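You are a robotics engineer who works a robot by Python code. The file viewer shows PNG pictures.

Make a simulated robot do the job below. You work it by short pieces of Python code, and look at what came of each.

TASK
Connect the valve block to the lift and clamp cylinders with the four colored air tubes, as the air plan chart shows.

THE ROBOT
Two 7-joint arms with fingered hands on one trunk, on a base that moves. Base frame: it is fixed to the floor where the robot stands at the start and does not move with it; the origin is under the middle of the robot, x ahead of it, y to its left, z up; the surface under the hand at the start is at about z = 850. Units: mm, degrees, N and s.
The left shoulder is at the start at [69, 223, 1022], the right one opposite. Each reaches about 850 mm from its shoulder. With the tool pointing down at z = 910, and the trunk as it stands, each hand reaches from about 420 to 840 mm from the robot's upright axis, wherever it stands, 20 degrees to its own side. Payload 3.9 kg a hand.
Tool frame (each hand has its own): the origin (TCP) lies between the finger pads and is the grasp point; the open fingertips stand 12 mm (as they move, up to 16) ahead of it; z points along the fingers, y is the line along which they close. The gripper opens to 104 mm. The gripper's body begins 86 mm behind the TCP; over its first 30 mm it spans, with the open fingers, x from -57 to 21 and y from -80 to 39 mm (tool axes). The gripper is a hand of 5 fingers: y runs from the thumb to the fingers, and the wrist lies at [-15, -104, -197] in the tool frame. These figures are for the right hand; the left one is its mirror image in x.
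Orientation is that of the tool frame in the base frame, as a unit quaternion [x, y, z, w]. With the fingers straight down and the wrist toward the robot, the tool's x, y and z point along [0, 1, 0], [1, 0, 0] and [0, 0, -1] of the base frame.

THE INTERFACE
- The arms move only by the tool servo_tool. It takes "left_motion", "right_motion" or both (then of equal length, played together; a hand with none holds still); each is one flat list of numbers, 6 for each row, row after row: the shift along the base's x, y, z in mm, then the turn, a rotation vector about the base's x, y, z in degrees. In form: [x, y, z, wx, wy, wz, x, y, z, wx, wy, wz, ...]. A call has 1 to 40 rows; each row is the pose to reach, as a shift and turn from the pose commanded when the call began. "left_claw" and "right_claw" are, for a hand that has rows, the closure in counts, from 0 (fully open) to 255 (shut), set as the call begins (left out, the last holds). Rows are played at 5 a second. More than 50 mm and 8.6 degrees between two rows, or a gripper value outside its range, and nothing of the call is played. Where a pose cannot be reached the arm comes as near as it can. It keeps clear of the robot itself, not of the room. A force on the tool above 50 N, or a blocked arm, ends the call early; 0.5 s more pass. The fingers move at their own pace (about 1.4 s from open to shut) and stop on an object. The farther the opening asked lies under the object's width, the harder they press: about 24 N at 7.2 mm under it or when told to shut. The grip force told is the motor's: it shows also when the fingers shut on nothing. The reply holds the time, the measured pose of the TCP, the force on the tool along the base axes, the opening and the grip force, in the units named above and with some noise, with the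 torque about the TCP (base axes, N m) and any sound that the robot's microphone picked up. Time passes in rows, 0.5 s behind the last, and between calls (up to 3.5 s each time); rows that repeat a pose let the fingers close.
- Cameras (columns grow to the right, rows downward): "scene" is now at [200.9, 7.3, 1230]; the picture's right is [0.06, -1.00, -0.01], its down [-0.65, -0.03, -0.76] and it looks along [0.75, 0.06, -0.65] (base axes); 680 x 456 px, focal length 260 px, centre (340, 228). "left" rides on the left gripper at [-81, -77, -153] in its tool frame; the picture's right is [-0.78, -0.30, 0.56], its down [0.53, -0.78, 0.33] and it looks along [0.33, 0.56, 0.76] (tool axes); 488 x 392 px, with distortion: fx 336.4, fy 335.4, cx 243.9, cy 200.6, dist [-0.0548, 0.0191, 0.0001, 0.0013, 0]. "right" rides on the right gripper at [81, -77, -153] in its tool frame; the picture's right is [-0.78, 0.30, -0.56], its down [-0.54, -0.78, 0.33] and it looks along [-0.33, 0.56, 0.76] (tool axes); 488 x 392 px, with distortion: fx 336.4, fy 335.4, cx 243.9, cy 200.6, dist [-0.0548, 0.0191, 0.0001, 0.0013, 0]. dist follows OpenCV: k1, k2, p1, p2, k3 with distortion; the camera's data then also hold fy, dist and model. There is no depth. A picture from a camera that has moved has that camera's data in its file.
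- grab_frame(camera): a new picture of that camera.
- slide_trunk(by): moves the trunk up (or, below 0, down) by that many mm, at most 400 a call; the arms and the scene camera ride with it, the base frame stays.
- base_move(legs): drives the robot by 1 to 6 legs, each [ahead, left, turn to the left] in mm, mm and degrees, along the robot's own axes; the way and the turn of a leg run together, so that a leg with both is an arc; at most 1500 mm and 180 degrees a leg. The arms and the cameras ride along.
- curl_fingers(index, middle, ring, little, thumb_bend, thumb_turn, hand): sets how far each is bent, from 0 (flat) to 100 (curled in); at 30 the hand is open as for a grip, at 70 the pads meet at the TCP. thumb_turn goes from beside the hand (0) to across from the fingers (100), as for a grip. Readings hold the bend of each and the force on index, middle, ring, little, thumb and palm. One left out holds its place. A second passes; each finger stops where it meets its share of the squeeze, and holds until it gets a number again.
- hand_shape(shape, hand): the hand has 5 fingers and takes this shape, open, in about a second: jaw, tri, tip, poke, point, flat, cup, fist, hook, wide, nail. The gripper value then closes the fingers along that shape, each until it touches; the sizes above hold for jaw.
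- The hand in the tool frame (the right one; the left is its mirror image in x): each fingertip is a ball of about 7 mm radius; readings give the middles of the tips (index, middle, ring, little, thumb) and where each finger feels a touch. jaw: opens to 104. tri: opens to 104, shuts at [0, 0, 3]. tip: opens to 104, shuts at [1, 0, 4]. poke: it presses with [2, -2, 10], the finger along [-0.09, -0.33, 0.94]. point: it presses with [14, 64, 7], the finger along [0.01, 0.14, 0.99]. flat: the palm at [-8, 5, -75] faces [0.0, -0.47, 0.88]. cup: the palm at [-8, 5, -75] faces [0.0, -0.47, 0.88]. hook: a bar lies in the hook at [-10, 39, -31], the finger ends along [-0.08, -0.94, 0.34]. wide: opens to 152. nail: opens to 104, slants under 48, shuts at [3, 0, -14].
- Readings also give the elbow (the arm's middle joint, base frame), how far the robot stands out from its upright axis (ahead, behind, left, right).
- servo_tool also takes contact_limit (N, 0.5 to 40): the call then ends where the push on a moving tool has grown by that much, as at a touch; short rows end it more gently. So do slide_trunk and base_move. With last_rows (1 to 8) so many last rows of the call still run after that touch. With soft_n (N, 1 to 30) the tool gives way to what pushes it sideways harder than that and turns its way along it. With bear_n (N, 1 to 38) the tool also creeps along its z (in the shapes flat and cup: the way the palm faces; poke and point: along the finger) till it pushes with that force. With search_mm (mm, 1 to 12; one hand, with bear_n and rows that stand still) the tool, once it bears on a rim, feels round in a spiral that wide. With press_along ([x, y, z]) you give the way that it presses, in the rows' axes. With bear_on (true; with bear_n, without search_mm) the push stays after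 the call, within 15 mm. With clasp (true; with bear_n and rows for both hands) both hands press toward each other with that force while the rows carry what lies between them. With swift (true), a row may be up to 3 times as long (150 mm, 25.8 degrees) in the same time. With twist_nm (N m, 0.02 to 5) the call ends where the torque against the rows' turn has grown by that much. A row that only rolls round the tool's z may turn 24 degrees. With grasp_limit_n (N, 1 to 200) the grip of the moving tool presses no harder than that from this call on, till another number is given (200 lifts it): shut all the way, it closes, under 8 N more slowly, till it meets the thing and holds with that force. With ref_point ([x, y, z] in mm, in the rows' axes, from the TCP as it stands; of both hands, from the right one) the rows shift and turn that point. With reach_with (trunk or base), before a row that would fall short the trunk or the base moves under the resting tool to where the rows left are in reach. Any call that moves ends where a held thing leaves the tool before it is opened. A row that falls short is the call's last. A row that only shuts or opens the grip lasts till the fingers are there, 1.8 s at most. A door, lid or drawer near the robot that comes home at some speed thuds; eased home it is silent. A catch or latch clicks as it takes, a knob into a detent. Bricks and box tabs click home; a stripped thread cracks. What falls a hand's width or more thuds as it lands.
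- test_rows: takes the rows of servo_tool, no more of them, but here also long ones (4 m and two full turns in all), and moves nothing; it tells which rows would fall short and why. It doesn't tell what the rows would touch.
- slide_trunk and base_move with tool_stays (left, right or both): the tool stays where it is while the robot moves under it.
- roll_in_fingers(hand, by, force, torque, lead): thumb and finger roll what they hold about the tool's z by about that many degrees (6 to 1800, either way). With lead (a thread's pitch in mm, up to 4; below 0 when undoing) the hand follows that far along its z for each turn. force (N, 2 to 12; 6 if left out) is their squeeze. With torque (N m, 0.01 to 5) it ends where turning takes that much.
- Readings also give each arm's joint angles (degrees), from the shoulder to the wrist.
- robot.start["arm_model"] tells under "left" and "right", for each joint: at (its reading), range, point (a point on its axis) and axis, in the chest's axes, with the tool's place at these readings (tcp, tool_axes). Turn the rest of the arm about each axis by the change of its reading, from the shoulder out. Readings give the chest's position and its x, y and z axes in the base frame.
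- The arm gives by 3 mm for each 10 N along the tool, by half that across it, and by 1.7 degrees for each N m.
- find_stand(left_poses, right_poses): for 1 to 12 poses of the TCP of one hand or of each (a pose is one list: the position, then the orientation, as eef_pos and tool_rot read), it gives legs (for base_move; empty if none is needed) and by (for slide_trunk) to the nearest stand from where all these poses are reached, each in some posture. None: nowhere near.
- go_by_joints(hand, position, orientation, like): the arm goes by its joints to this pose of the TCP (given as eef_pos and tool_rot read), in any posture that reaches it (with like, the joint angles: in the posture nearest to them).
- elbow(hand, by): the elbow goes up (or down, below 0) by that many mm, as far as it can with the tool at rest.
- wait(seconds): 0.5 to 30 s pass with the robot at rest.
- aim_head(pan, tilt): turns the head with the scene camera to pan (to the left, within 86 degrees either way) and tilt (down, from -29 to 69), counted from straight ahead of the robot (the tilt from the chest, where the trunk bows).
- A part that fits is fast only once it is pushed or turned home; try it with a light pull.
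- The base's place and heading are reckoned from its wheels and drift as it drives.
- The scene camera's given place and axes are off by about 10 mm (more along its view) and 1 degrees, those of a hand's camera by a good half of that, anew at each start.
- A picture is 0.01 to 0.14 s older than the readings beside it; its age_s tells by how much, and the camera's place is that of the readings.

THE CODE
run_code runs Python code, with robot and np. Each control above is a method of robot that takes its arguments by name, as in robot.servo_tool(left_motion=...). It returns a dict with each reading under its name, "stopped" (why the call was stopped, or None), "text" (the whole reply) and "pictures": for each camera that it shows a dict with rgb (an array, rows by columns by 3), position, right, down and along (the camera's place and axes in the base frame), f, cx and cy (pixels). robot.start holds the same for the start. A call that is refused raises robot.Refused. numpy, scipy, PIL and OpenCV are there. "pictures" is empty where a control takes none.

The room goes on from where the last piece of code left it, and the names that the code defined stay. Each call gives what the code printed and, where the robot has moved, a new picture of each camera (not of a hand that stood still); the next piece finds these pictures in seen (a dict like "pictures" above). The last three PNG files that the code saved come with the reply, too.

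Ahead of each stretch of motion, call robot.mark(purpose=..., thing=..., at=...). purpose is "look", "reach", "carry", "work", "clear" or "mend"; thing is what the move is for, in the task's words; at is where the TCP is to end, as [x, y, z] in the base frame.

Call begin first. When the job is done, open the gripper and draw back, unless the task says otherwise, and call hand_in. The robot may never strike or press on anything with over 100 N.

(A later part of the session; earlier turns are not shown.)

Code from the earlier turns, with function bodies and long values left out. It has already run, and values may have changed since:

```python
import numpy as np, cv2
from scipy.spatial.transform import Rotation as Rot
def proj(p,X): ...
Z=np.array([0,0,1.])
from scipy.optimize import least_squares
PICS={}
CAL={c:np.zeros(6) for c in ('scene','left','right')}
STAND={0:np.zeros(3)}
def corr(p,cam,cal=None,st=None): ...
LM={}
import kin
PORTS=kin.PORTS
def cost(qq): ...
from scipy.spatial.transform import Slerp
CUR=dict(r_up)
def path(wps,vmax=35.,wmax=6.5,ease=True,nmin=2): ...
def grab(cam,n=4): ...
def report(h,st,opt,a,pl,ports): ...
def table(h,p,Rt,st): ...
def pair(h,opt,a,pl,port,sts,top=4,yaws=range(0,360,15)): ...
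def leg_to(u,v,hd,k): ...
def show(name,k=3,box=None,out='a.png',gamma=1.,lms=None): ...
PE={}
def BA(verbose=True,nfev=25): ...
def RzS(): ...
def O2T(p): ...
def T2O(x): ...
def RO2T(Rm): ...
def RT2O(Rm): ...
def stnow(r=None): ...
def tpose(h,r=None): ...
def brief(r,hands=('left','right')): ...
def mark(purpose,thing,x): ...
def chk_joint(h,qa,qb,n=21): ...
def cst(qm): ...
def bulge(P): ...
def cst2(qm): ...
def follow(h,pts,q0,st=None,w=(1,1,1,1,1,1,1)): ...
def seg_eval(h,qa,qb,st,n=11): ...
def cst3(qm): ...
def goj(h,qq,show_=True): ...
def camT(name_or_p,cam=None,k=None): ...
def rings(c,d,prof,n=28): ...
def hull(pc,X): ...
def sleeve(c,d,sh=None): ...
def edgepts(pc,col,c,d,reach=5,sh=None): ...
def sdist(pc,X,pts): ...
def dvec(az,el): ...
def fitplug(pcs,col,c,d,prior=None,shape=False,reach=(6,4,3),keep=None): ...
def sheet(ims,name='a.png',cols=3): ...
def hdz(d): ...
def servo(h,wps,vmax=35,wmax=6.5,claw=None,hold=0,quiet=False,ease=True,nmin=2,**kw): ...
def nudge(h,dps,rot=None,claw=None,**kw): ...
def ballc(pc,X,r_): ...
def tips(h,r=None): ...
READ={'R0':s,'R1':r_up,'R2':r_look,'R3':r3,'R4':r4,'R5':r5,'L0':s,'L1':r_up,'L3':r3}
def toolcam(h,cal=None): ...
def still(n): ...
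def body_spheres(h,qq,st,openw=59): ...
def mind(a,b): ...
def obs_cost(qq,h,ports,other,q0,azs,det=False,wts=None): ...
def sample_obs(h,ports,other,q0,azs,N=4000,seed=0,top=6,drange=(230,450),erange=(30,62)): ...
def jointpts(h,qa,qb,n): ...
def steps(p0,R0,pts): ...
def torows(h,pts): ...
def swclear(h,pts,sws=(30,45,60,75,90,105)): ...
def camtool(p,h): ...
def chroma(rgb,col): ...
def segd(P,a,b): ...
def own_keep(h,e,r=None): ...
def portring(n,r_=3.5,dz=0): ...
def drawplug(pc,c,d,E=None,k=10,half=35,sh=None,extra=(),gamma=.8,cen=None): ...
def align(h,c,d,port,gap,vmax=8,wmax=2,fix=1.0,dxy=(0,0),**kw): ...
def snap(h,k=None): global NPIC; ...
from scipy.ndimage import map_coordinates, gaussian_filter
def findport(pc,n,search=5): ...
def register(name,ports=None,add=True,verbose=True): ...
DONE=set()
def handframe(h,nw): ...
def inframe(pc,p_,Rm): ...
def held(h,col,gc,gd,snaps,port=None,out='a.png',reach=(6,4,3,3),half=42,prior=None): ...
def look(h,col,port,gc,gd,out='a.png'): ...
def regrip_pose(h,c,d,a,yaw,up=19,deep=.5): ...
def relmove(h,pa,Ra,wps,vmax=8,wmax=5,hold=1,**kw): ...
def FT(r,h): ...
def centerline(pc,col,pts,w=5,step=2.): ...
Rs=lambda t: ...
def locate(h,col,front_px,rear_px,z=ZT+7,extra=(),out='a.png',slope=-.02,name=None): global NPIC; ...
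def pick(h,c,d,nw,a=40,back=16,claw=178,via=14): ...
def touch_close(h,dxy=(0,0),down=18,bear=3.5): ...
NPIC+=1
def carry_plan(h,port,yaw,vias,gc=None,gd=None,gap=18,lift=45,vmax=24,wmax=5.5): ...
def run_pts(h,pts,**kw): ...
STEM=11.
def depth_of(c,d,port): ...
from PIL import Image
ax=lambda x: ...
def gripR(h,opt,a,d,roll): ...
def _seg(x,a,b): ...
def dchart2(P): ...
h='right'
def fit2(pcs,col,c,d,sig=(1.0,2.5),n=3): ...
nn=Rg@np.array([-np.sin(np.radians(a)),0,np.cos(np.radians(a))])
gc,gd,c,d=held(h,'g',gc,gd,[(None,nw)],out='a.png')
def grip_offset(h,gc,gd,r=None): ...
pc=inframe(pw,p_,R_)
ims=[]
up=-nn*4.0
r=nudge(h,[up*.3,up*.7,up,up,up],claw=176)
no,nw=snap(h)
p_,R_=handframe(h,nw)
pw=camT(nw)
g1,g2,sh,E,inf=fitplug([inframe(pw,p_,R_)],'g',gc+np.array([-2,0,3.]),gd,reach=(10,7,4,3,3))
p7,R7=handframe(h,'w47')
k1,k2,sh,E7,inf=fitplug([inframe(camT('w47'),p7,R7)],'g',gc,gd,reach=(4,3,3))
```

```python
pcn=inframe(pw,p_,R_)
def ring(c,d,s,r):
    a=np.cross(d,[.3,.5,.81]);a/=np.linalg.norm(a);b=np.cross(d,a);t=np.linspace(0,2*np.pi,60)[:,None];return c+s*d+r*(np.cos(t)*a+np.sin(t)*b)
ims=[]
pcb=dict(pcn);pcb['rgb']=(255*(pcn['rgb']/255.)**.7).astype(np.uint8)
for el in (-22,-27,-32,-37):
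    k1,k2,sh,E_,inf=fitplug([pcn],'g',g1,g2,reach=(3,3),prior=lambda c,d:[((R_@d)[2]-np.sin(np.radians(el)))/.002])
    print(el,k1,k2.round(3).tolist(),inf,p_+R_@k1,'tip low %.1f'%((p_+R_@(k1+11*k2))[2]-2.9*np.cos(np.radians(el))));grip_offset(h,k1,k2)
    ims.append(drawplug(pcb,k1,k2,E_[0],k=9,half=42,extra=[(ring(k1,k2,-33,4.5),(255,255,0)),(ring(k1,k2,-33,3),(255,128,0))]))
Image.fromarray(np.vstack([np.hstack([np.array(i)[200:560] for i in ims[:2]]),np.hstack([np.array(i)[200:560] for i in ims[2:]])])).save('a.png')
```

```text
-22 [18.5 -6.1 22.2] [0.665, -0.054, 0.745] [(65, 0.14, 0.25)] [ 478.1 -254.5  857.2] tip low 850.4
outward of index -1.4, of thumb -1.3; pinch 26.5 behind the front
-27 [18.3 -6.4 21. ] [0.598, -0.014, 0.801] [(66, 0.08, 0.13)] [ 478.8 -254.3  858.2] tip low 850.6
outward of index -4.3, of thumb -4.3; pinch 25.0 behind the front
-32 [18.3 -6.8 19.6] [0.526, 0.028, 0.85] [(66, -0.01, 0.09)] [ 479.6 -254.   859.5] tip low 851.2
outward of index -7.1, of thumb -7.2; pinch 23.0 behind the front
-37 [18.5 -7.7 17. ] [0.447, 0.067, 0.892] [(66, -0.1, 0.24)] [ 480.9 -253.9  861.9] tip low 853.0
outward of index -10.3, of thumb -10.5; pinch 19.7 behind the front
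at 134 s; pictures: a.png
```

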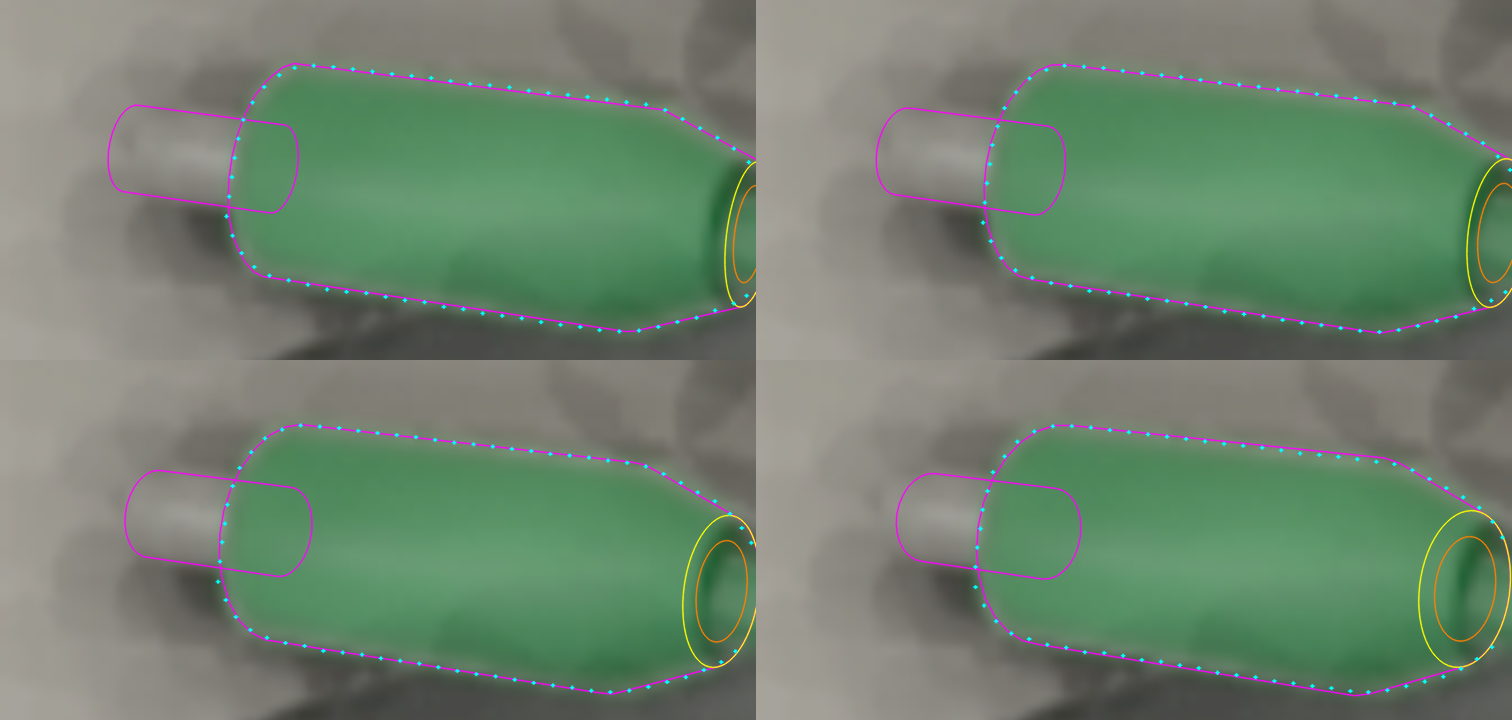

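```python
k1,k2,sh,E_,inf=fitplug([pcn],'g',g1,g2,reach=(3,3),prior=lambda c,d:[((R_@d)[2]-np.sin(np.radians(-28.5)))/.002])
n_=np.array([-k2[2],0,k2[0]]);sh_t=(k1-17*k2)-(np.array([.5,-1.5,3.7])+1.0*n_);dp=R_@sh_t;print(sh_t,dp)
prevw=nw;cW,dW=p_+R_@k1,R_@k2
r=nudge(h,[dp*.3,dp*.7,dp,dp],claw=192)
no,nw=snap(h);p_,R_=handframe(h,nw);pw=camT(nw);pcn=inframe(pw,p_,R_);pcb=dict(pcn);pcb['rgb']=(255*(pcn['rgb']/255.)**.7).astype(np.uint8)
ims=[]
for el in (-25,-28.5,-32):
    g1,g2,sh,E_,inf=fitplug([pcn],'g',(cW-p_)@R_,dW@R_,reach=(6,4,3,3),keep=lambda i,e:own_keep(h,e),prior=lambda c,d:[((R_@d)[2]-np.sin(np.radians(el)))/.002])
    print(el,g1,g2.round(3).tolist(),inf,p_+R_@g1);grip_offset(h,g1,g2)
    ims.append(drawplug(pcb,g1,g2,E_[0],k=7,half=50,extra=[(ring(g1,g2,-33,4.5),(255,255,0)),(ring(g1,g2,-33,3),(255,128,0))]))
sheet(ims[:2],'a.png');print(r['right_fingertips'],cW)
```

```text
[ 8.8 -5.   2.5] [ -2.6 -10.    1.6]
t 135.6 stopped: None | trunk [-394.0, -3.0] chest [ 123.9 -433.4 1278.1]
right T [ 488.1 -241.1  873.4] F(t) [ 0.4 -0.6 -0.3] Tq [-0.02, -0.01, 0.0] w 24.9 gf 0.2 ff [0.1, 0.0, 0.1, 0.0, 0.1, 0.0] 
    q [58.9, 38.3, -83.6, 79.0, 115.0, -69.4, -55.0] sw 85 clear 62
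  >> right joints allow a turn about the tool's z of : [220.0, -110.0]
-25 [ 9.7 -2.4 17.6] [0.626, -0.043, 0.779] [(55, -0.03, 0.14)] [ 479.3 -255.   860.5]
outward of index 1.1, of thumb 2.2; pinch 17.2 behind the front
-28.5 [ 9.4 -2.3 17.6] [0.578, -0.012, 0.816] [(54, 0.01, 0.13)] [ 479.4 -254.8  860.4]
outward of index 0.3, of thumb 1.3; pinch 17.1 behind the front
-32 [ 9.3 -2.4 17.2] [0.527, 0.018, 0.85] [(52, 0.01, 0.11)] [ 479.7 -254.6  860.8]
outward of index -0.8, of thumb 0.1; pinch 16.6 behind the front
[[0.1, 18.6, 4.0], [-9.2, -4.1, -47.8], [-25.7, -7.7, -54.5], [-35.6, -8.6, -62.1], [0.3, -19.7, 2.5]] [ 479.  -254.2  858.5]
at 136 s; pictures: scene, right, a.png
```

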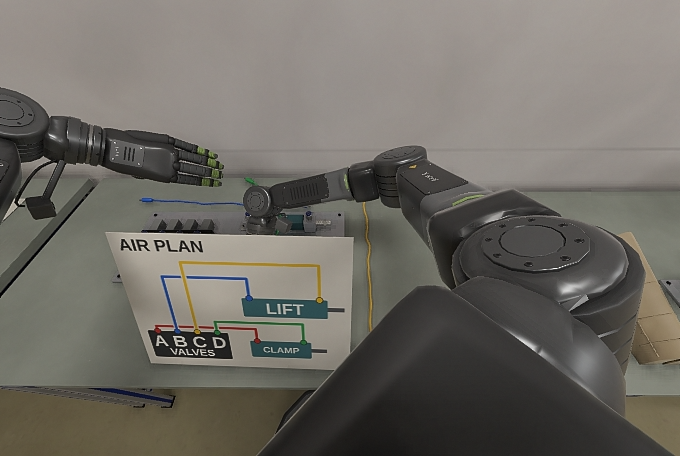

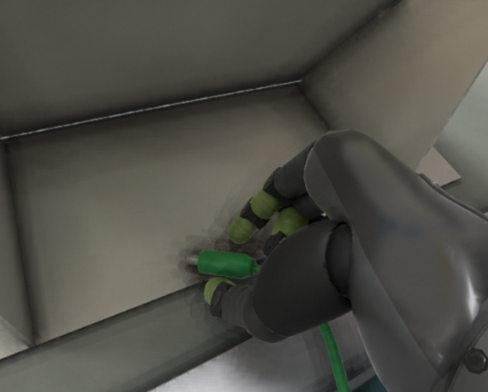

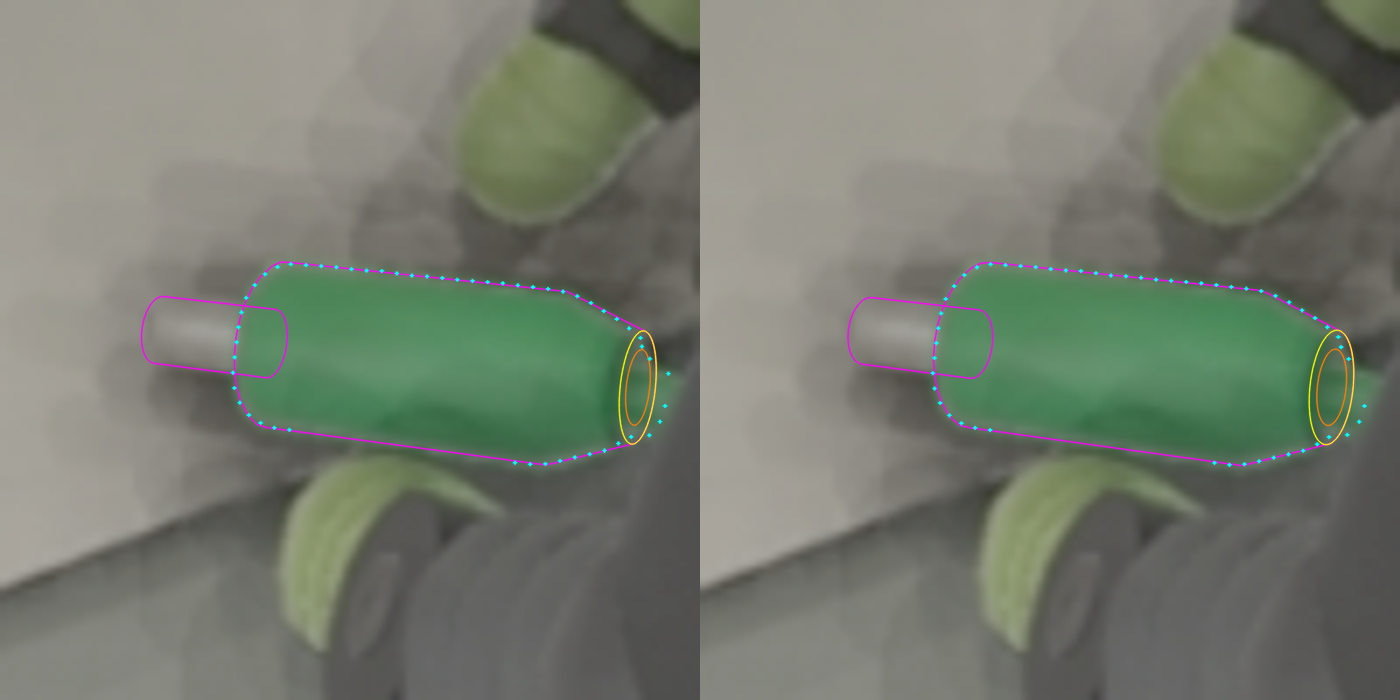

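```python
g1,g2,sh,E_,inf=fitplug([pcn],'g',(cW-p_)@R_,dW@R_,reach=(6,4,3,3),keep=lambda i,e:own_keep(h,e),prior=lambda c,d:[((R_@d)[2]-np.sin(np.radians(-28.5)))/.002])
r=nudge(h,still(6),claw=255,grasp_limit_n=7.5);print(r['right_fingertips'][0],r['right_fingertips'][4])
no,nw=snap(h)
gc,gd,c,d=held(h,'g',g1,g2,[(None,nw)],out='a.png');grip_offset(h,gc,gd)
```

```text
t 138.1 stopped: None | trunk [-394.0, -3.0] chest [ 124.  -433.6 1278.1]
right T [ 488.4 -241.1  873.2] F(t) [ 0.6 -0.1  0.2] Tq [0.02, -0.03, -0.01] w 9.4 gf 7.3 ff [6.1, 0.1, 0.1, 0.1, 6.1, 0.0] 
    q [58.9, 38.2, -83.6, 78.9, 115.1, -69.4, -55.1] sw 85 clear 62
  >> left_mean force : [-0.04, 0.02, 0.1]
  >> right_mean force : [0.08, 0.16, 0.19]
  >> right_touch : [[-0.2, 6.3, 5.3], None, None, None, [-1.1, -7.2, 4.4]]
  >> right joints allow a turn about the tool's z of : [220.0, -110.0]
[1.1, 11.0, 4.1] [0.5, -12.0, 3.2]
in hand [ 7.3  1.3 21.3] [0.625, -0.044, 0.779] [(47, -0.04, 0.16)] 
front [ 477.3 -252.1  855.9] dir [-0.596, -0.682, -0.423] tilt 65.0 tcp(cam)-tcp(read) [ 0.8 -0.4 -1.4]
outward of index 6.0, of thumb 6.1; pinch 17.7 behind the front
at 138 s; pictures: scene, right, a.png
```

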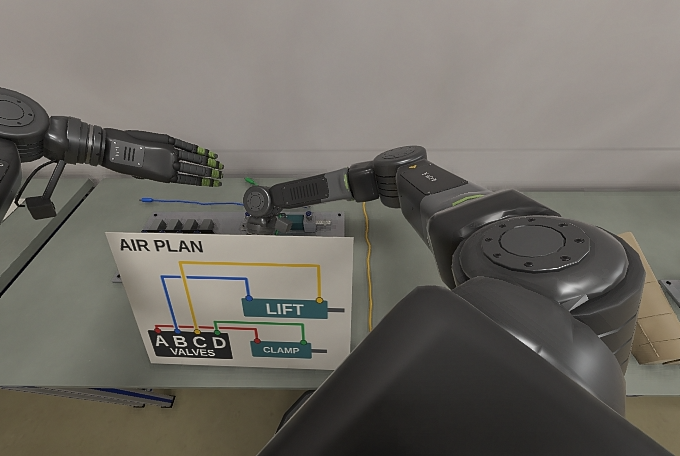

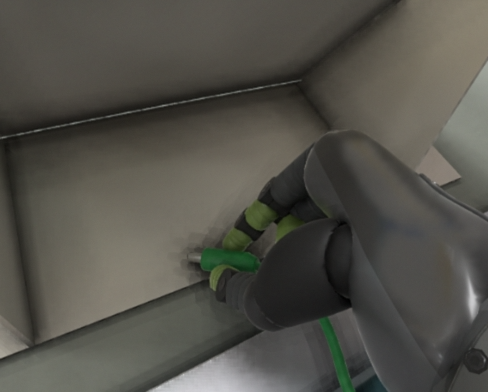

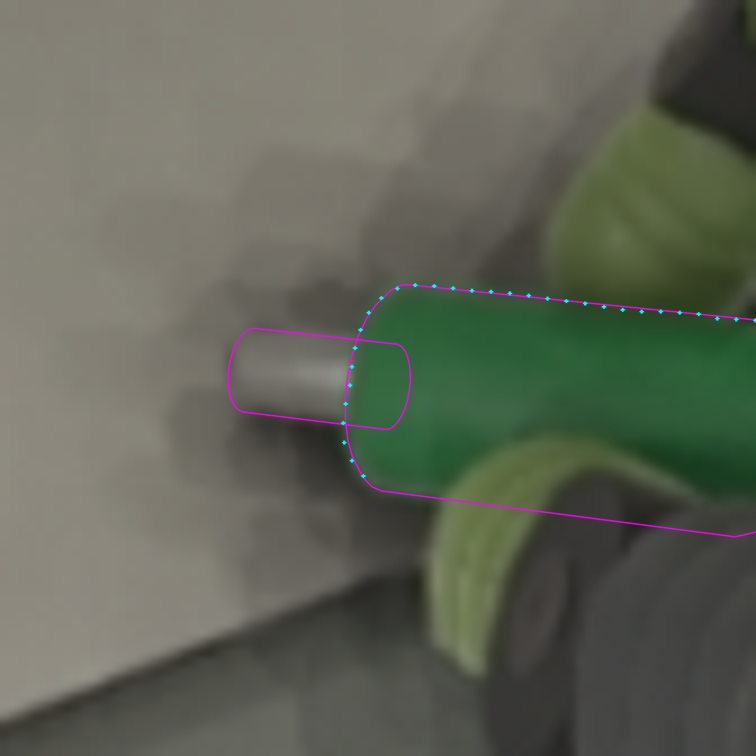

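```python
def touchavg(h,n=12):
    Tt=[];Ff=[];ts=[]
    for i in range(n):
        r=robot.grab_frame(camera=h);t=r.get(h+'_touch');ts.append(r['time_s'])
        if t and t[0] is not None and t[4] is not None: Tt.append([t[0],t[4]]);Ff.append([r[h+'_fingertips'][0],r[h+'_fingertips'][4]])
    Tt=np.array(Tt);Ff=np.array(Ff);print('n',len(Tt),'t',ts[0],ts[-1],'touch',Tt.mean(0).round(2).tolist(),'sd',Tt.std(0).round(2).tolist(),'tips',Ff.mean(0).round(2).tolist(),'sd',Ff.std(0).round(2).tolist());return Tt.mean(0),Ff.mean(0)
Tt,Ff=touchavg(h,6)
ym=Tt[:,1].mean()
gc,gd,c,d=held(h,'g',g1,g2,[(None,nw)],out='a.png',prior=lambda c,d:[((c-17*d)[1]-ym)/.1,(d[0]-.59)/.02]);grip_offset(h,gc,gd)
```

```text
Traceback (most recent call last):
  File "code100", line 7, in <module>
    Tt,Ff=touchavg(h,6)
          ~~~~~~~~^^^^^
  File "code100", line 4, in touchavg
    r=robot.grab_frame(camera=h);t=r.get(h+'_touch');ts.append(r['time_s'])
                                                               ~^^^^^^^^^^
KeyError: 'time_s'
at 138 s; pictures: none, as the robot has not moved
```

```python
ym=-.45
gc,gd,c,d=held(h,'g',g1,g2,[(None,nw)],out='a.png',prior=lambda c,d:[((c-17*d)[1]-ym)/.1,(d[0]-.59)/.02]);grip_offset(h,gc,gd)
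# the same measure for the two earlier table picks and the regrip in the port
for n in ['w14','w15','w16','w17','w18','w40','w41','w42','w44']:
    rr=READ[n];t=rr.get('right_touch');print(n,rr['time_s'],rr['right_finger forces'][0],t and (t[0],t[4]))
```

```text
in hand [ 8.5 -0.5 17.2] [0.573, -0.006, 0.82] [(47, -0.06, 0.15)] 
front [ 479.1 -252.8  860. ] dir [-0.604, -0.634, -0.483] tilt 61.1 tcp(cam)-tcp(read) [ 0.8 -0.4 -1.4]
outward of index 1.5, of thumb 1.5; pinch 15.6 behind the front
w14 45.9 22.0 ([1.4, 5.4, 3.7], [4.3, -8.6, 3.2])
w15 47.8 25.8 ([2.7, 5.8, 3.6], [6.1, -7.0, 1.6])
w16 50.6 12.1 ([2.1, 5.8, 3.9], [4.1, -8.4, 3.0])
w17 52.9 10.4 ([2.3, 5.9, 4.3], [4.7, -7.0, 3.1])
w18 54.2 10.4 ([2.0, 7.1, 3.9], [4.4, -6.9, 3.5])
w40 117.3 8.5 ([1.8, 7.1, 4.0], [2.4, -5.8, 3.2])
w41 118.7 8.4 ([2.4, 6.9, 3.9], [2.1, -6.7, 3.6])
w42 120.6 13.3 ([3.1, 5.9, 4.0], [0.9, -6.1, 3.7])
w44 122.2 8.2 ([1.3, 5.8, 3.8], [3.6, -6.6, 4.6])
at 138 s; pictures: a.png
```

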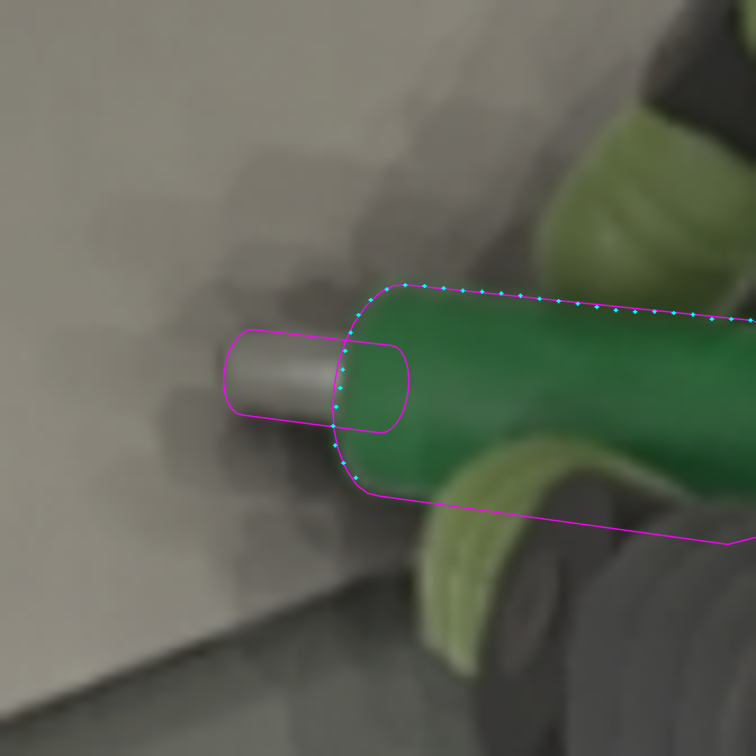

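```python
def tipclear(pts,gc,gd):
    X=np.array([[p+Rm@(gc+s_*gd) for s_ in (11,0,-16)] for p,Rm in pts]);return (kin.dlow(X)-[3,7,9]).min(1)
def carry2(h,port,yaw,vias,gc,gd,gap=12,vmax=22,wmax=5.5,show=True):
    """vias: (u,v,z,frac) for the TCP"""
    p0,R0=tpose(h);Ri=kin.insR(h,gd,yaw);ph=np.array(PORTS[port])+[0,0,STEM+gap]-Ri@gc;sl=Slerp([0,1],Rot.from_matrix([R0,Ri]))
    pts=path([(p0,R0)]+[(np.array(v[:3],float),sl(v[3]).as_matrix()) for v in vias]+[(ph,Ri)],vmax,wmax);f=follow(h,pts,CUR[h+'_joint angles']);tc=tipclear(pts,gc,gd)
    print('yaw',yaw,'rows',len(pts),'rot',round(np.degrees(Rot.from_matrix(Ri@R0.T).magnitude())),'min clear',f[:,8:].min(0),'tip',tc[1:].min().round(1),'end',f[-1],ph)
    if show: print(np.c_[f,tc][::2])
    return pts,f,ph
for yaw in (75,90,105,120):
    pts,f,ph=carry2(h,'Crod',yaw,[(497,-238,903,.05),(540,-255,958,.5),(580,-275,968,.9)],gc,gd,show=(yaw==105))
```

```text
yaw 75 rows 15 rot 67 min clear [65.2 38.1 24.9] tip 9.0 end [  50.4   67.4  -67.9  104.2  117.5  -50.4 -116.2   88.8  111.9   72.3   65.1] [ 590.2 -272.6  959.3]
yaw 90 rows 17 rot 74 min clear [64.8 43.5 24.6] tip 9.0 end [  52.5   62.2  -66.5   95.3  121.5  -66.1 -129.7   85.3  128.2   73.2   65.1] [ 590.9 -272.8  959.3]
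yaw 105 rows 18 rot 82 min clear [64.6 46.  24.5] tip 9.0 end [  56.    56.   -67.    86.3  121.8  -81.  -140.8   82.3  130.2   77.1   65.2] [ 591.7 -272.8  959.3]
[[  59.9   38.7  -83.4   79.4  115.5  -70.2  -55.5   85.3   64.6   49.4   24.5   13. ]
 [  62.1   41.   -81.5   82.9  116.   -72.1  -59.8   84.3   76.7   47.3   38.    41.3]
 [  62.8   44.   -79.    86.2  116.3  -73.4  -68.5   83.3   89.7   48.    47.1   50.2]
 [  62.4   46.9  -76.1   88.8  116.6  -74.8  -78.1   82.3   97.6   46.6   57.6   47.6]
 [  62.1   49.7  -74.5   90.4  117.7  -75.6  -89.1   82.3  106.    50.5   65.4   41.7]
 [  61.    52.3  -72.5   91.2  118.8  -76.5 -100.9   82.3  112.1   58.8   69.8   34.1]
 [  59.3   54.9  -70.2   91.5  119.9  -77.8 -113.3   82.3  119.5   65.4   73.9   25.9]
 [  57.7   56.5  -68.2   90.3  121.1  -79.4 -126.2   82.3  127.4   66.7   75.8   18.7]
 [  56.3   56.3  -67.2   87.2  121.8  -80.7 -138.2   82.3  131.1   74.9   68.1   11.5]]
yaw 120 rows 20 rot 93 min clear [64.3 47.5 24.3] tip 9.0 end [  60.3   49.6  -69.5   77.6  120.4  -94.  -151.6   80.8  109.1   85.6   65.3] [ 592.4 -272.7  959.3]
at 138 s; pictures: none, as the robot has not moved
```

```python
pts,f,ph=carry2(h,'Crod',90,[(497,-238,903,.05),(540,-255,958,.5),(580,-274,968,.9)],gc,gd,gap=10,show=False)
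mark('carry','green tube plug to clamp rod-end port',ph-[0,0,21])
r=run_pts(h,pts,grasp_limit_n=9)
gc,gd,c,d=look(h,'g','Crod',gc,gd);grip_offset(h,gc,gd)
Image.fromarray(camT(f'o{NPIC}')['rgb'].astype(np.uint8)).resize((976,784),Image.LANCZOS).save('b.png')
```

```text
yaw 90 rows 17 rot 74 min clear [64.8 43.5 24.6] tip 7.0 end [  52.3   62.   -66.4   95.1  121.4  -66.1 -129.9   85.3  127.8   73.    63.1] [ 590.9 -272.8  957.3]
t 141.9 stopped: None | trunk [-394.0, -3.0] chest [ 125.  -434.9 1279.6]
right T [ 591.3 -271.   954.3] F(t) [ 0.1 -0.1 -0.2] Tq [0.01, 0.02, 0.02] w 8.8 gf 8.8 ff [8.3, 0.0, 0.1, 0.1, 8.2, 0.1] 
    q [51.9, 61.8, -66.3, 95.4, 120.6, -65.6, -129.0] sw 85 clear 127
  >> right_touch : [[-0.3, 5.6, 4.7], None, None, None, [-1.9, -7.1, 4.1]]
  >> right joints allow a turn about the tool's z of : [140.0, -160.0]
[0.7, 10.0, 3.8] [0.5, -12.0, 3.2]
o52 w52
in hand [ 8.7 -0.3 17.4] [0.633, -0.005, 0.774] [(53, -0.33, 0.38), (46, -0.2, 0.31)] 
front [ 592.9 -266.9  935.1] dir [0.001, -0.08, -0.997] tilt 4.6 tcp(cam)-tcp(read) [1.2 1.3 0.1]
tip - port [1.6 2.1 6.9]
outward of index 2.4, of thumb 2.6; pinch 15.9 behind the front
at 142 s; pictures: scene, right, a.png, b.png
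```

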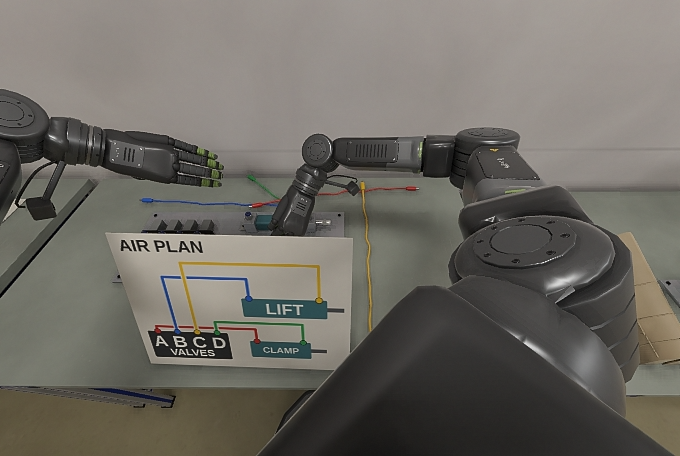

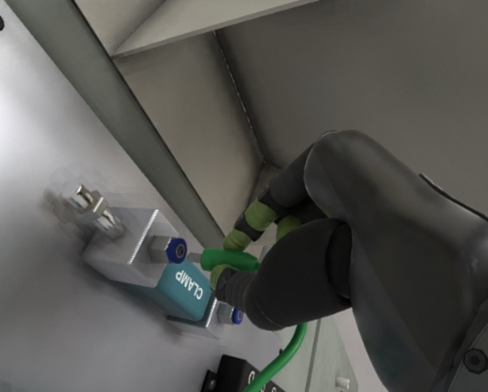

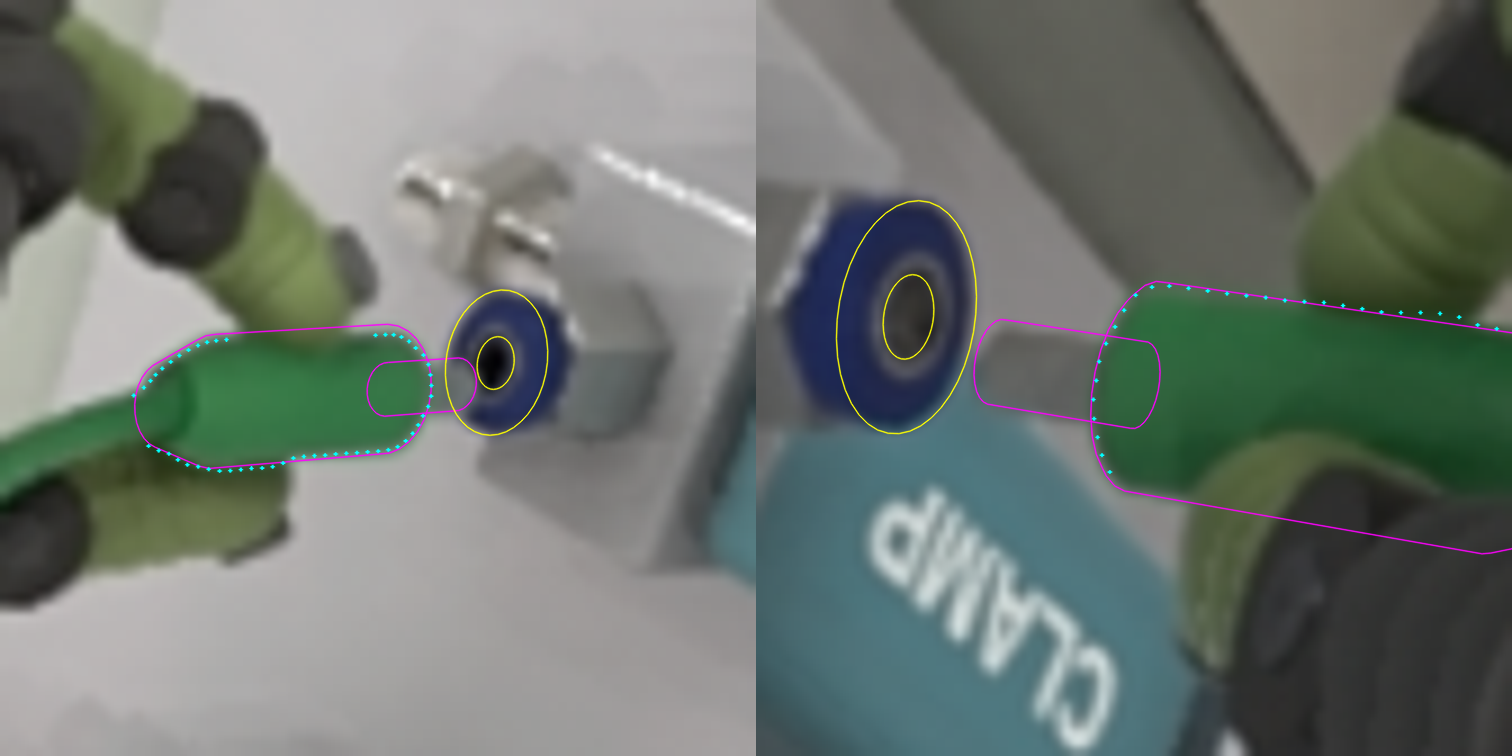

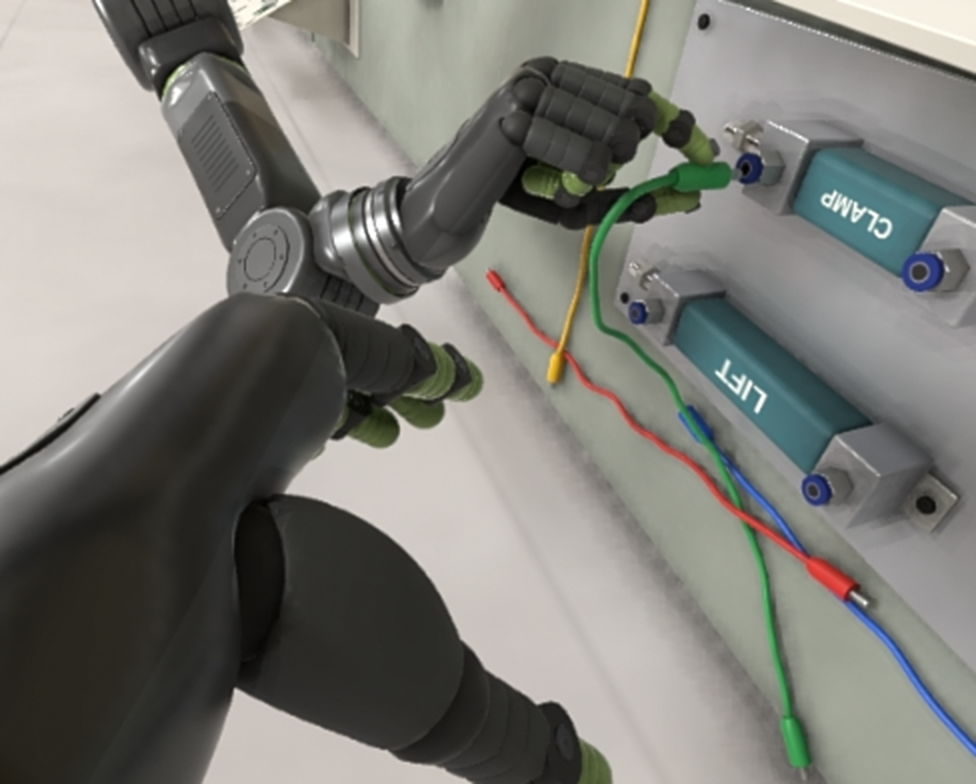

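```python
mark('work','green tube plug into clamp rod-end port',[590,-273,936])
align(h,c,d,'Crod',3.0)
gc,gd,c,d=look(h,'g','Crod',gc,gd);grip_offset(h,gc,gd)
```

```text
t 143.0 stopped: None | trunk [-394.0, -3.0] chest [ 125.  -435.  1279.6]
right T [ 589.6 -278.4  951.9] F(t) [-0.6  0.5  0. ] Tq [0.01, 0.03, 0.03] w 8.8 gf 9.0 ff [8.2, 0.0, 0.0, 0.1, 8.1, 0.0] 
    q [47.8, 64.3, -64.5, 97.0, 123.7, -62.0, -135.7] sw 87 clear 128
  >> right_touch : [[-0.8, 5.6, 4.9], None, None, None, [-0.6, -7.3, 3.7]]
  >> right joints allow a turn about the tool's z of : [150.0, -160.0]
w53 no ports
o53 w53
in hand [10.  -2.7 17.1] [0.778, -0.206, 0.593] [(44, 0.25, 0.63), (46, 0.11, 0.7)] 
front [ 592.3 -275.3  931.6] dir [0.203, -0.226, -0.953] tilt 17.7 tcp(cam)-tcp(read) [-0.1  0.  -0.7]
tip - port [ 3.2 -7.9  3.9]
outward of index 5.5, of thumb 5.8; pinch 15.7 behind the front
at 143 s; pictures: scene, right, a.png
```

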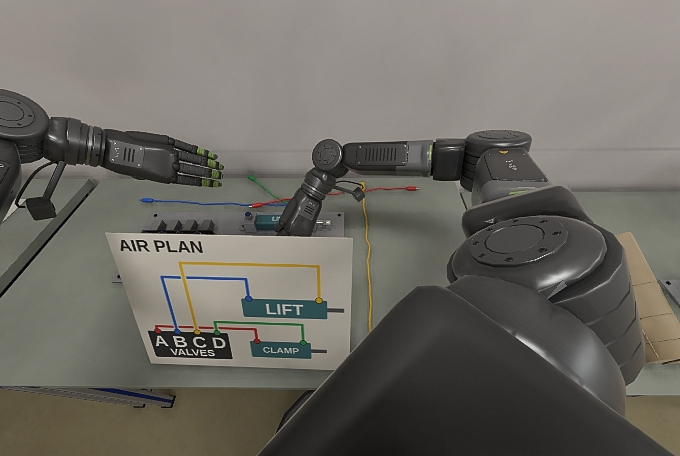

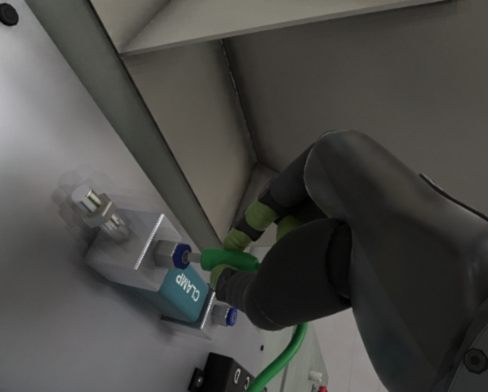

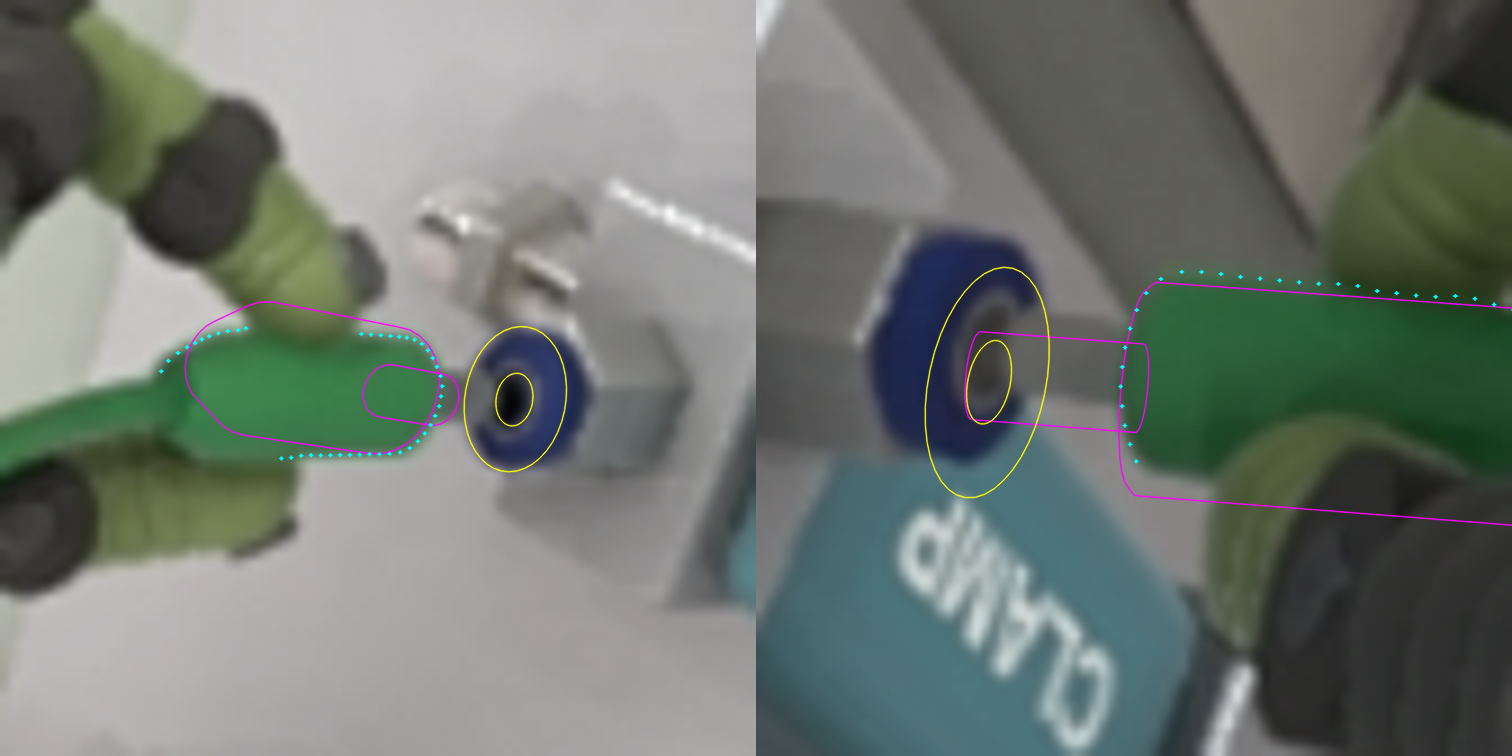

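```python
_chroma_old=chroma
def chroma(rgb,col):
    f=rgb.astype(np.float32);r_,g_,b_=f[...,0],f[...,1],f[...,2]
    c={'g':np.minimum(.7*g_+.3*b_-r_,g_-b_),'r':r_-np.maximum(g_,b_),'b':b_-np.maximum(r_,g_),'y':2*(r_-.7*g_-.3*b_),'ring':b_-g_}[col]
    return c/(f.max(-1)+60)*200
RING=np.array([7.6,3.5])
def ringX(X,rg=None):
    rg=RING if rg is None else rg;return rings(np.array(X,float),Z,[(0,rg[0]-.5),(-.5,rg[0]),(-rg[1],rg[0])],48)
def hulledges(pc,ch,X,off,reach,n=60):
    poly,_=hull(pc,X);poly=poly+off;cen=poly.mean(0);pp=np.r_[poly,poly[:1]];L_=np.r_[0,np.cumsum(np.linalg.norm(np.diff(pp,axis=0),axis=1))]
    ss=np.linspace(0,L_[-1],n,endpoint=False);f=lambda x:np.c_[np.interp(x%L_[-1],L_,pp[:,0]),np.interp(x%L_[-1],L_,pp[:,1])]
    P=f(ss);tg=f(ss+.7)-f(ss-.7);N=np.c_[tg[:,1],-tg[:,0]];N/=np.linalg.norm(N,axis=1,keepdims=True);N*=np.sign(((P-cen)*N).sum(1))[:,None]
    tt=np.arange(-reach,reach+.01,.25);G=P[:,None]+tt[None,:,None]*N[:,None];Vv=map_coordinates(ch,[G[...,1],G[...,0]],order=1,mode='nearest');out=[];top=np.percentile(Vv,90)
    for i in range(n):
        v=Vv[i];hi=v[:len(v)//2+1].max();lo=v[len(v)//2:].min()
        if hi-lo<.45*top or lo>.35*top: continue
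        m=(hi+lo)/2;j=np.where((v[:-1]>=m)&(v[1:]<m))[0]
        if len(j)==0: continue
        j=j[np.argmin(abs(tt[j]))];out.append(P[i]+(tt[j]+.25*(v[j]-m)/(v[j]-v[j+1]))*N[i])
    return np.array(out).reshape(-1,2)
def findring(pc,n,search=9,mask=None,free=False):
    """pixel shift of the port's blue ring against its predicted place; mask = 3-D points of what may hide it"""
    ch=np.clip(chroma(pc['rgb'],'ring'),0,None);X=np.array(PORTS[n]);c0=proj(pc,X)[0]
    if (X-pc['position'])@pc['along']<40 or not(10<c0[0]<478 and 10<c0[1]<382): return None
    G=np.r_[proj(pc,rings(X,Z,[(0,5.6),(0,6.8)],24))];O=proj(pc,rings(X-[0,0,1.7],Z,[(0,11)],24));g=np.arange(-search,search+.1,1.)
    def sc(o):
        v=np.sqrt(map_coordinates(ch,[G[:,1]+o[1],G[:,0]+o[0]],order=1,mode='nearest')+1);w=np.sqrt(map_coordinates(ch,[O[:,1]+o[1],O[:,0]+o[0]],order=1,mode='nearest')+1);return v.mean()-(0 if mask is not None else .5)*w.mean()
    b=max((sc((x,y))-.002*(x*x+y*y),x,y) for x in g for y in g);off=np.array(b[1:]);rg=RING.copy()
    for rc in (4,3,2.5):
        E=hulledges(pc,ch,ringX(X,rg),off,rc)
        if mask is not None and len(E): E=E[np.min([sdist(pc,m_,E-off) for m_ in mask],0)>1.5]
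        if len(E)<14: return None
        x=least_squares(lambda x:sdist(pc,ringX(X,x[2:] if free else rg),E-x[:2]),np.r_[off,rg] if free else off,loss='soft_l1',f_scale=.3).x;off=x[:2]
        if free: rg=x[2:]
    e=sdist(pc,ringX(X,rg),E-off);return off,E,np.median(abs(e)),rg
for nm,pt in [('w52','Crod'),('o52','Crod'),('o52','Crear'),('o52','Lrear'),('o45','Crod'),('w45','Crear'),('w45','D')]:
    pc=camT(nm);o=findring(pc,pt,free=True);x=findport(pc,pt);print(nm,pt,None if o is None else (o[0].round(2).tolist(),len(o[1]),round(o[2],2),o[3].round(2).tolist()),None if x is None else (x-proj(pc,np.array(PORTS[pt]))[0]).round(2).tolist())
```

```text
w52 Crod ([0.48, -0.13], 60, np.float64(0.09), [7.54, 4.36]) [-0.03, -0.15]
o52 Crod ([-0.67, 0.16], 50, np.float64(0.13), [7.3, 4.31]) None
o52 Crear ([-0.79, 0.33], 60, np.float64(0.1), [7.63, 4.18]) [-0.07, 0.23]
o52 Lrear ([-0.35, -0.1], 60, np.float64(0.05), [7.71, 3.51]) [0.02, -0.09]
o45 Crod ([-0.52, -0.0], 60, np.float64(0.15), [7.58, 3.65]) [-0.07, 0.04]
w45 Crear ([-0.28, -0.74], 60, np.float64(0.07), [7.58, 3.78]) [-0.05, 0.0]
w45 D ([1.16, 2.21], 42, np.float64(0.07), [7.21, 0.26]) None
at 143 s; pictures: none, as the robot has not moved
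```

```python
RING=np.array([7.58,4.05])
def ringX(X,rg=None):
    rg=RING if rg is None else rg;return rings(np.array(X,float)+[0,0,.5],Z,[(0,rg[0]-.5),(-.5,rg[0]),(-rg[1],rg[0])],48)
for nm,pt in [('w52','Crod'),('o52','Crear'),('o52','Lrear'),('o45','Crod'),('o45','Lrod'),('w45','Crear')]:
    pc=camT(nm);o=findring(pc,pt);x=findport(pc,pt);print(nm,pt,None if o is None else (o[0].round(2).tolist(),len(o[1]),round(o[2],2)),None if x is None else (x-proj(pc,np.array(PORTS[pt]))[0]).round(2).tolist())
def register2(name,main=None,mask=None,verbose=True,sig=(1.5,1.5,.8,.15,.15,.15)):
    cam,k,p=PICS[name];PE[name]=np.zeros(6);pc=camT(name);f={};w={}
    for n in PORTS:
        if n in DONE and n!=main: continue
        o=findring(pc,n,mask=mask if n==main else None)
        if o is None or o[2]>.28 or len(o[1])<(16 if n==main else 50): continue
        f[n]=proj(pc,np.array(PORTS[n]))[0]+o[0];w[n]=.12 if n==main else .5
    if not f: print(name,'no ports');return
    X=np.array([LM[n] for n in f]);px=np.array(list(f.values()));W=np.array(list(w.values()))[:,None]
    res=lambda e:np.r_[((proj(corr(p,cam,CAL[cam]+e,STAND[k]),X)-px)/W).ravel(),e/np.array(sig)]
    e=least_squares(res,np.zeros(6),loss='soft_l1').x;PE[name]=e
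    if verbose: print(name,'pe',e.round(2).tolist(),{n:np.round(x,1).tolist() for n,x in zip(f,res(e)[:-6].reshape(-1,2)*W)})
    if main and main not in f: print('!! main port not found in',name)
def plugmask(c,d): return [sleeve(c,d),rings(c,d,[(0,3.2),(STEM+.5,3.2)])]
def look2(h,col,port,gc,gd,out='a.png',snaps=None,prior=None,c0=None):
    no,nw=snaps or snap(h)
    for it in range(2):
        p_,Rm=handframe(h,nw);m=plugmask(p_+Rm@gc,Rm@gd) if c0 is None or it else plugmask(*c0)
        for n in (no,nw):
            if n: register2(n,port,m,verbose=it==1)
        if it==0:
            import io,contextlib
            with contextlib.redirect_stdout(io.StringIO()): gc,gd,c,d=held(h,col,gc,gd,[(no,nw)],port,out=out,prior=prior)
    gc,gd,c,d=held(h,col,gc,gd,[(no,nw)],port,out=out,prior=prior,reach=(4,3,3));grip_offset(h,gc,gd,READ[nw]);return gc,gd,c,d
g0,g1_=np.array([8.7,-.3,17.4]),np.array([.633,-.005,.774])
look2(h,'g','Crod',g0,g1_,snaps=('o52','w52'),out='b.png')
gc,gd,c,d=look2(h,'g','Crod',g0,g1_,snaps=('o53','w53'))
```

```text
w52 Crod ([-0.33, -0.24], 60, np.float64(0.1)) [-0.03, -0.15]
o52 Crear ([-0.34, 0.29], 60, np.float64(0.12)) [-0.07, 0.23]
o52 Lrear ([-0.17, -0.15], 60, np.float64(0.07)) [0.02, -0.09]
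o45 Crod ([-0.29, -0.01], 60, np.float64(0.13)) [-0.07, 0.04]
o45 Lrod ([-0.1, -0.36], 33, np.float64(0.09)) None
w45 Crear ([-0.16, -0.42], 60, np.float64(0.11)) [-0.05, 0.0]
o52 pe [0.13, -1.13, -0.44, 0.08, 0.07, 0.0] {'Lrear': [-0.1, 0.3], 'Lrod': [0.2, 0.2], 'Crear': [-0.0, 0.0], 'Crod': [0.0, -0.0]}
w52 pe [0.41, 2.29, -0.03, -0.05, 0.01, -0.01] {'Crod': [0.0, 0.0]}
in hand [ 9.  -0.8 17.4] [0.674, -0.053, 0.737] [(55, -0.4, 0.42), (47, -0.36, 0.36)] 
front [ 593.4 -266.9  935.1] dir [0.048, -0.136, -0.99] tilt 8.3 tcp(cam)-tcp(read) [1.3 1.6 0.3]
tip - port [2.6 1.5 6.9]
outward of index 3.1, of thumb 3.3; pinch 15.9 behind the front
o53 pe [0.18, -1.14, -0.35, 0.06, 0.07, -0.02] {'Lrear': [-0.1, 0.2], 'Lrod': [0.3, 0.1], 'Crear': [0.0, -0.1], 'Crod': [-0.0, -0.0]}
w53 pe [0.6, 2.43, 0.35, 0.03, -0.03, 0.01] {'Crear': [-0.5, -0.6], 'Crod': [0.0, 0.0]}
in hand [ 9.3 -0.8 17.5] [0.705, -0.067, 0.706] [(54, -0.29, 0.31), (46, -0.34, 0.36)] 
front [ 591.9 -272.7  932.3] dir [0.066, -0.097, -0.993] tilt 6.7 tcp(cam)-tcp(read) [ 1.4  1.8 -0.2]
tip - port [ 1.3 -3.9  4.1]
outward of index 3.7, of thumb 4.0; pinch 16.0 behind the front
at 143 s; pictures: b.png, a.png
```

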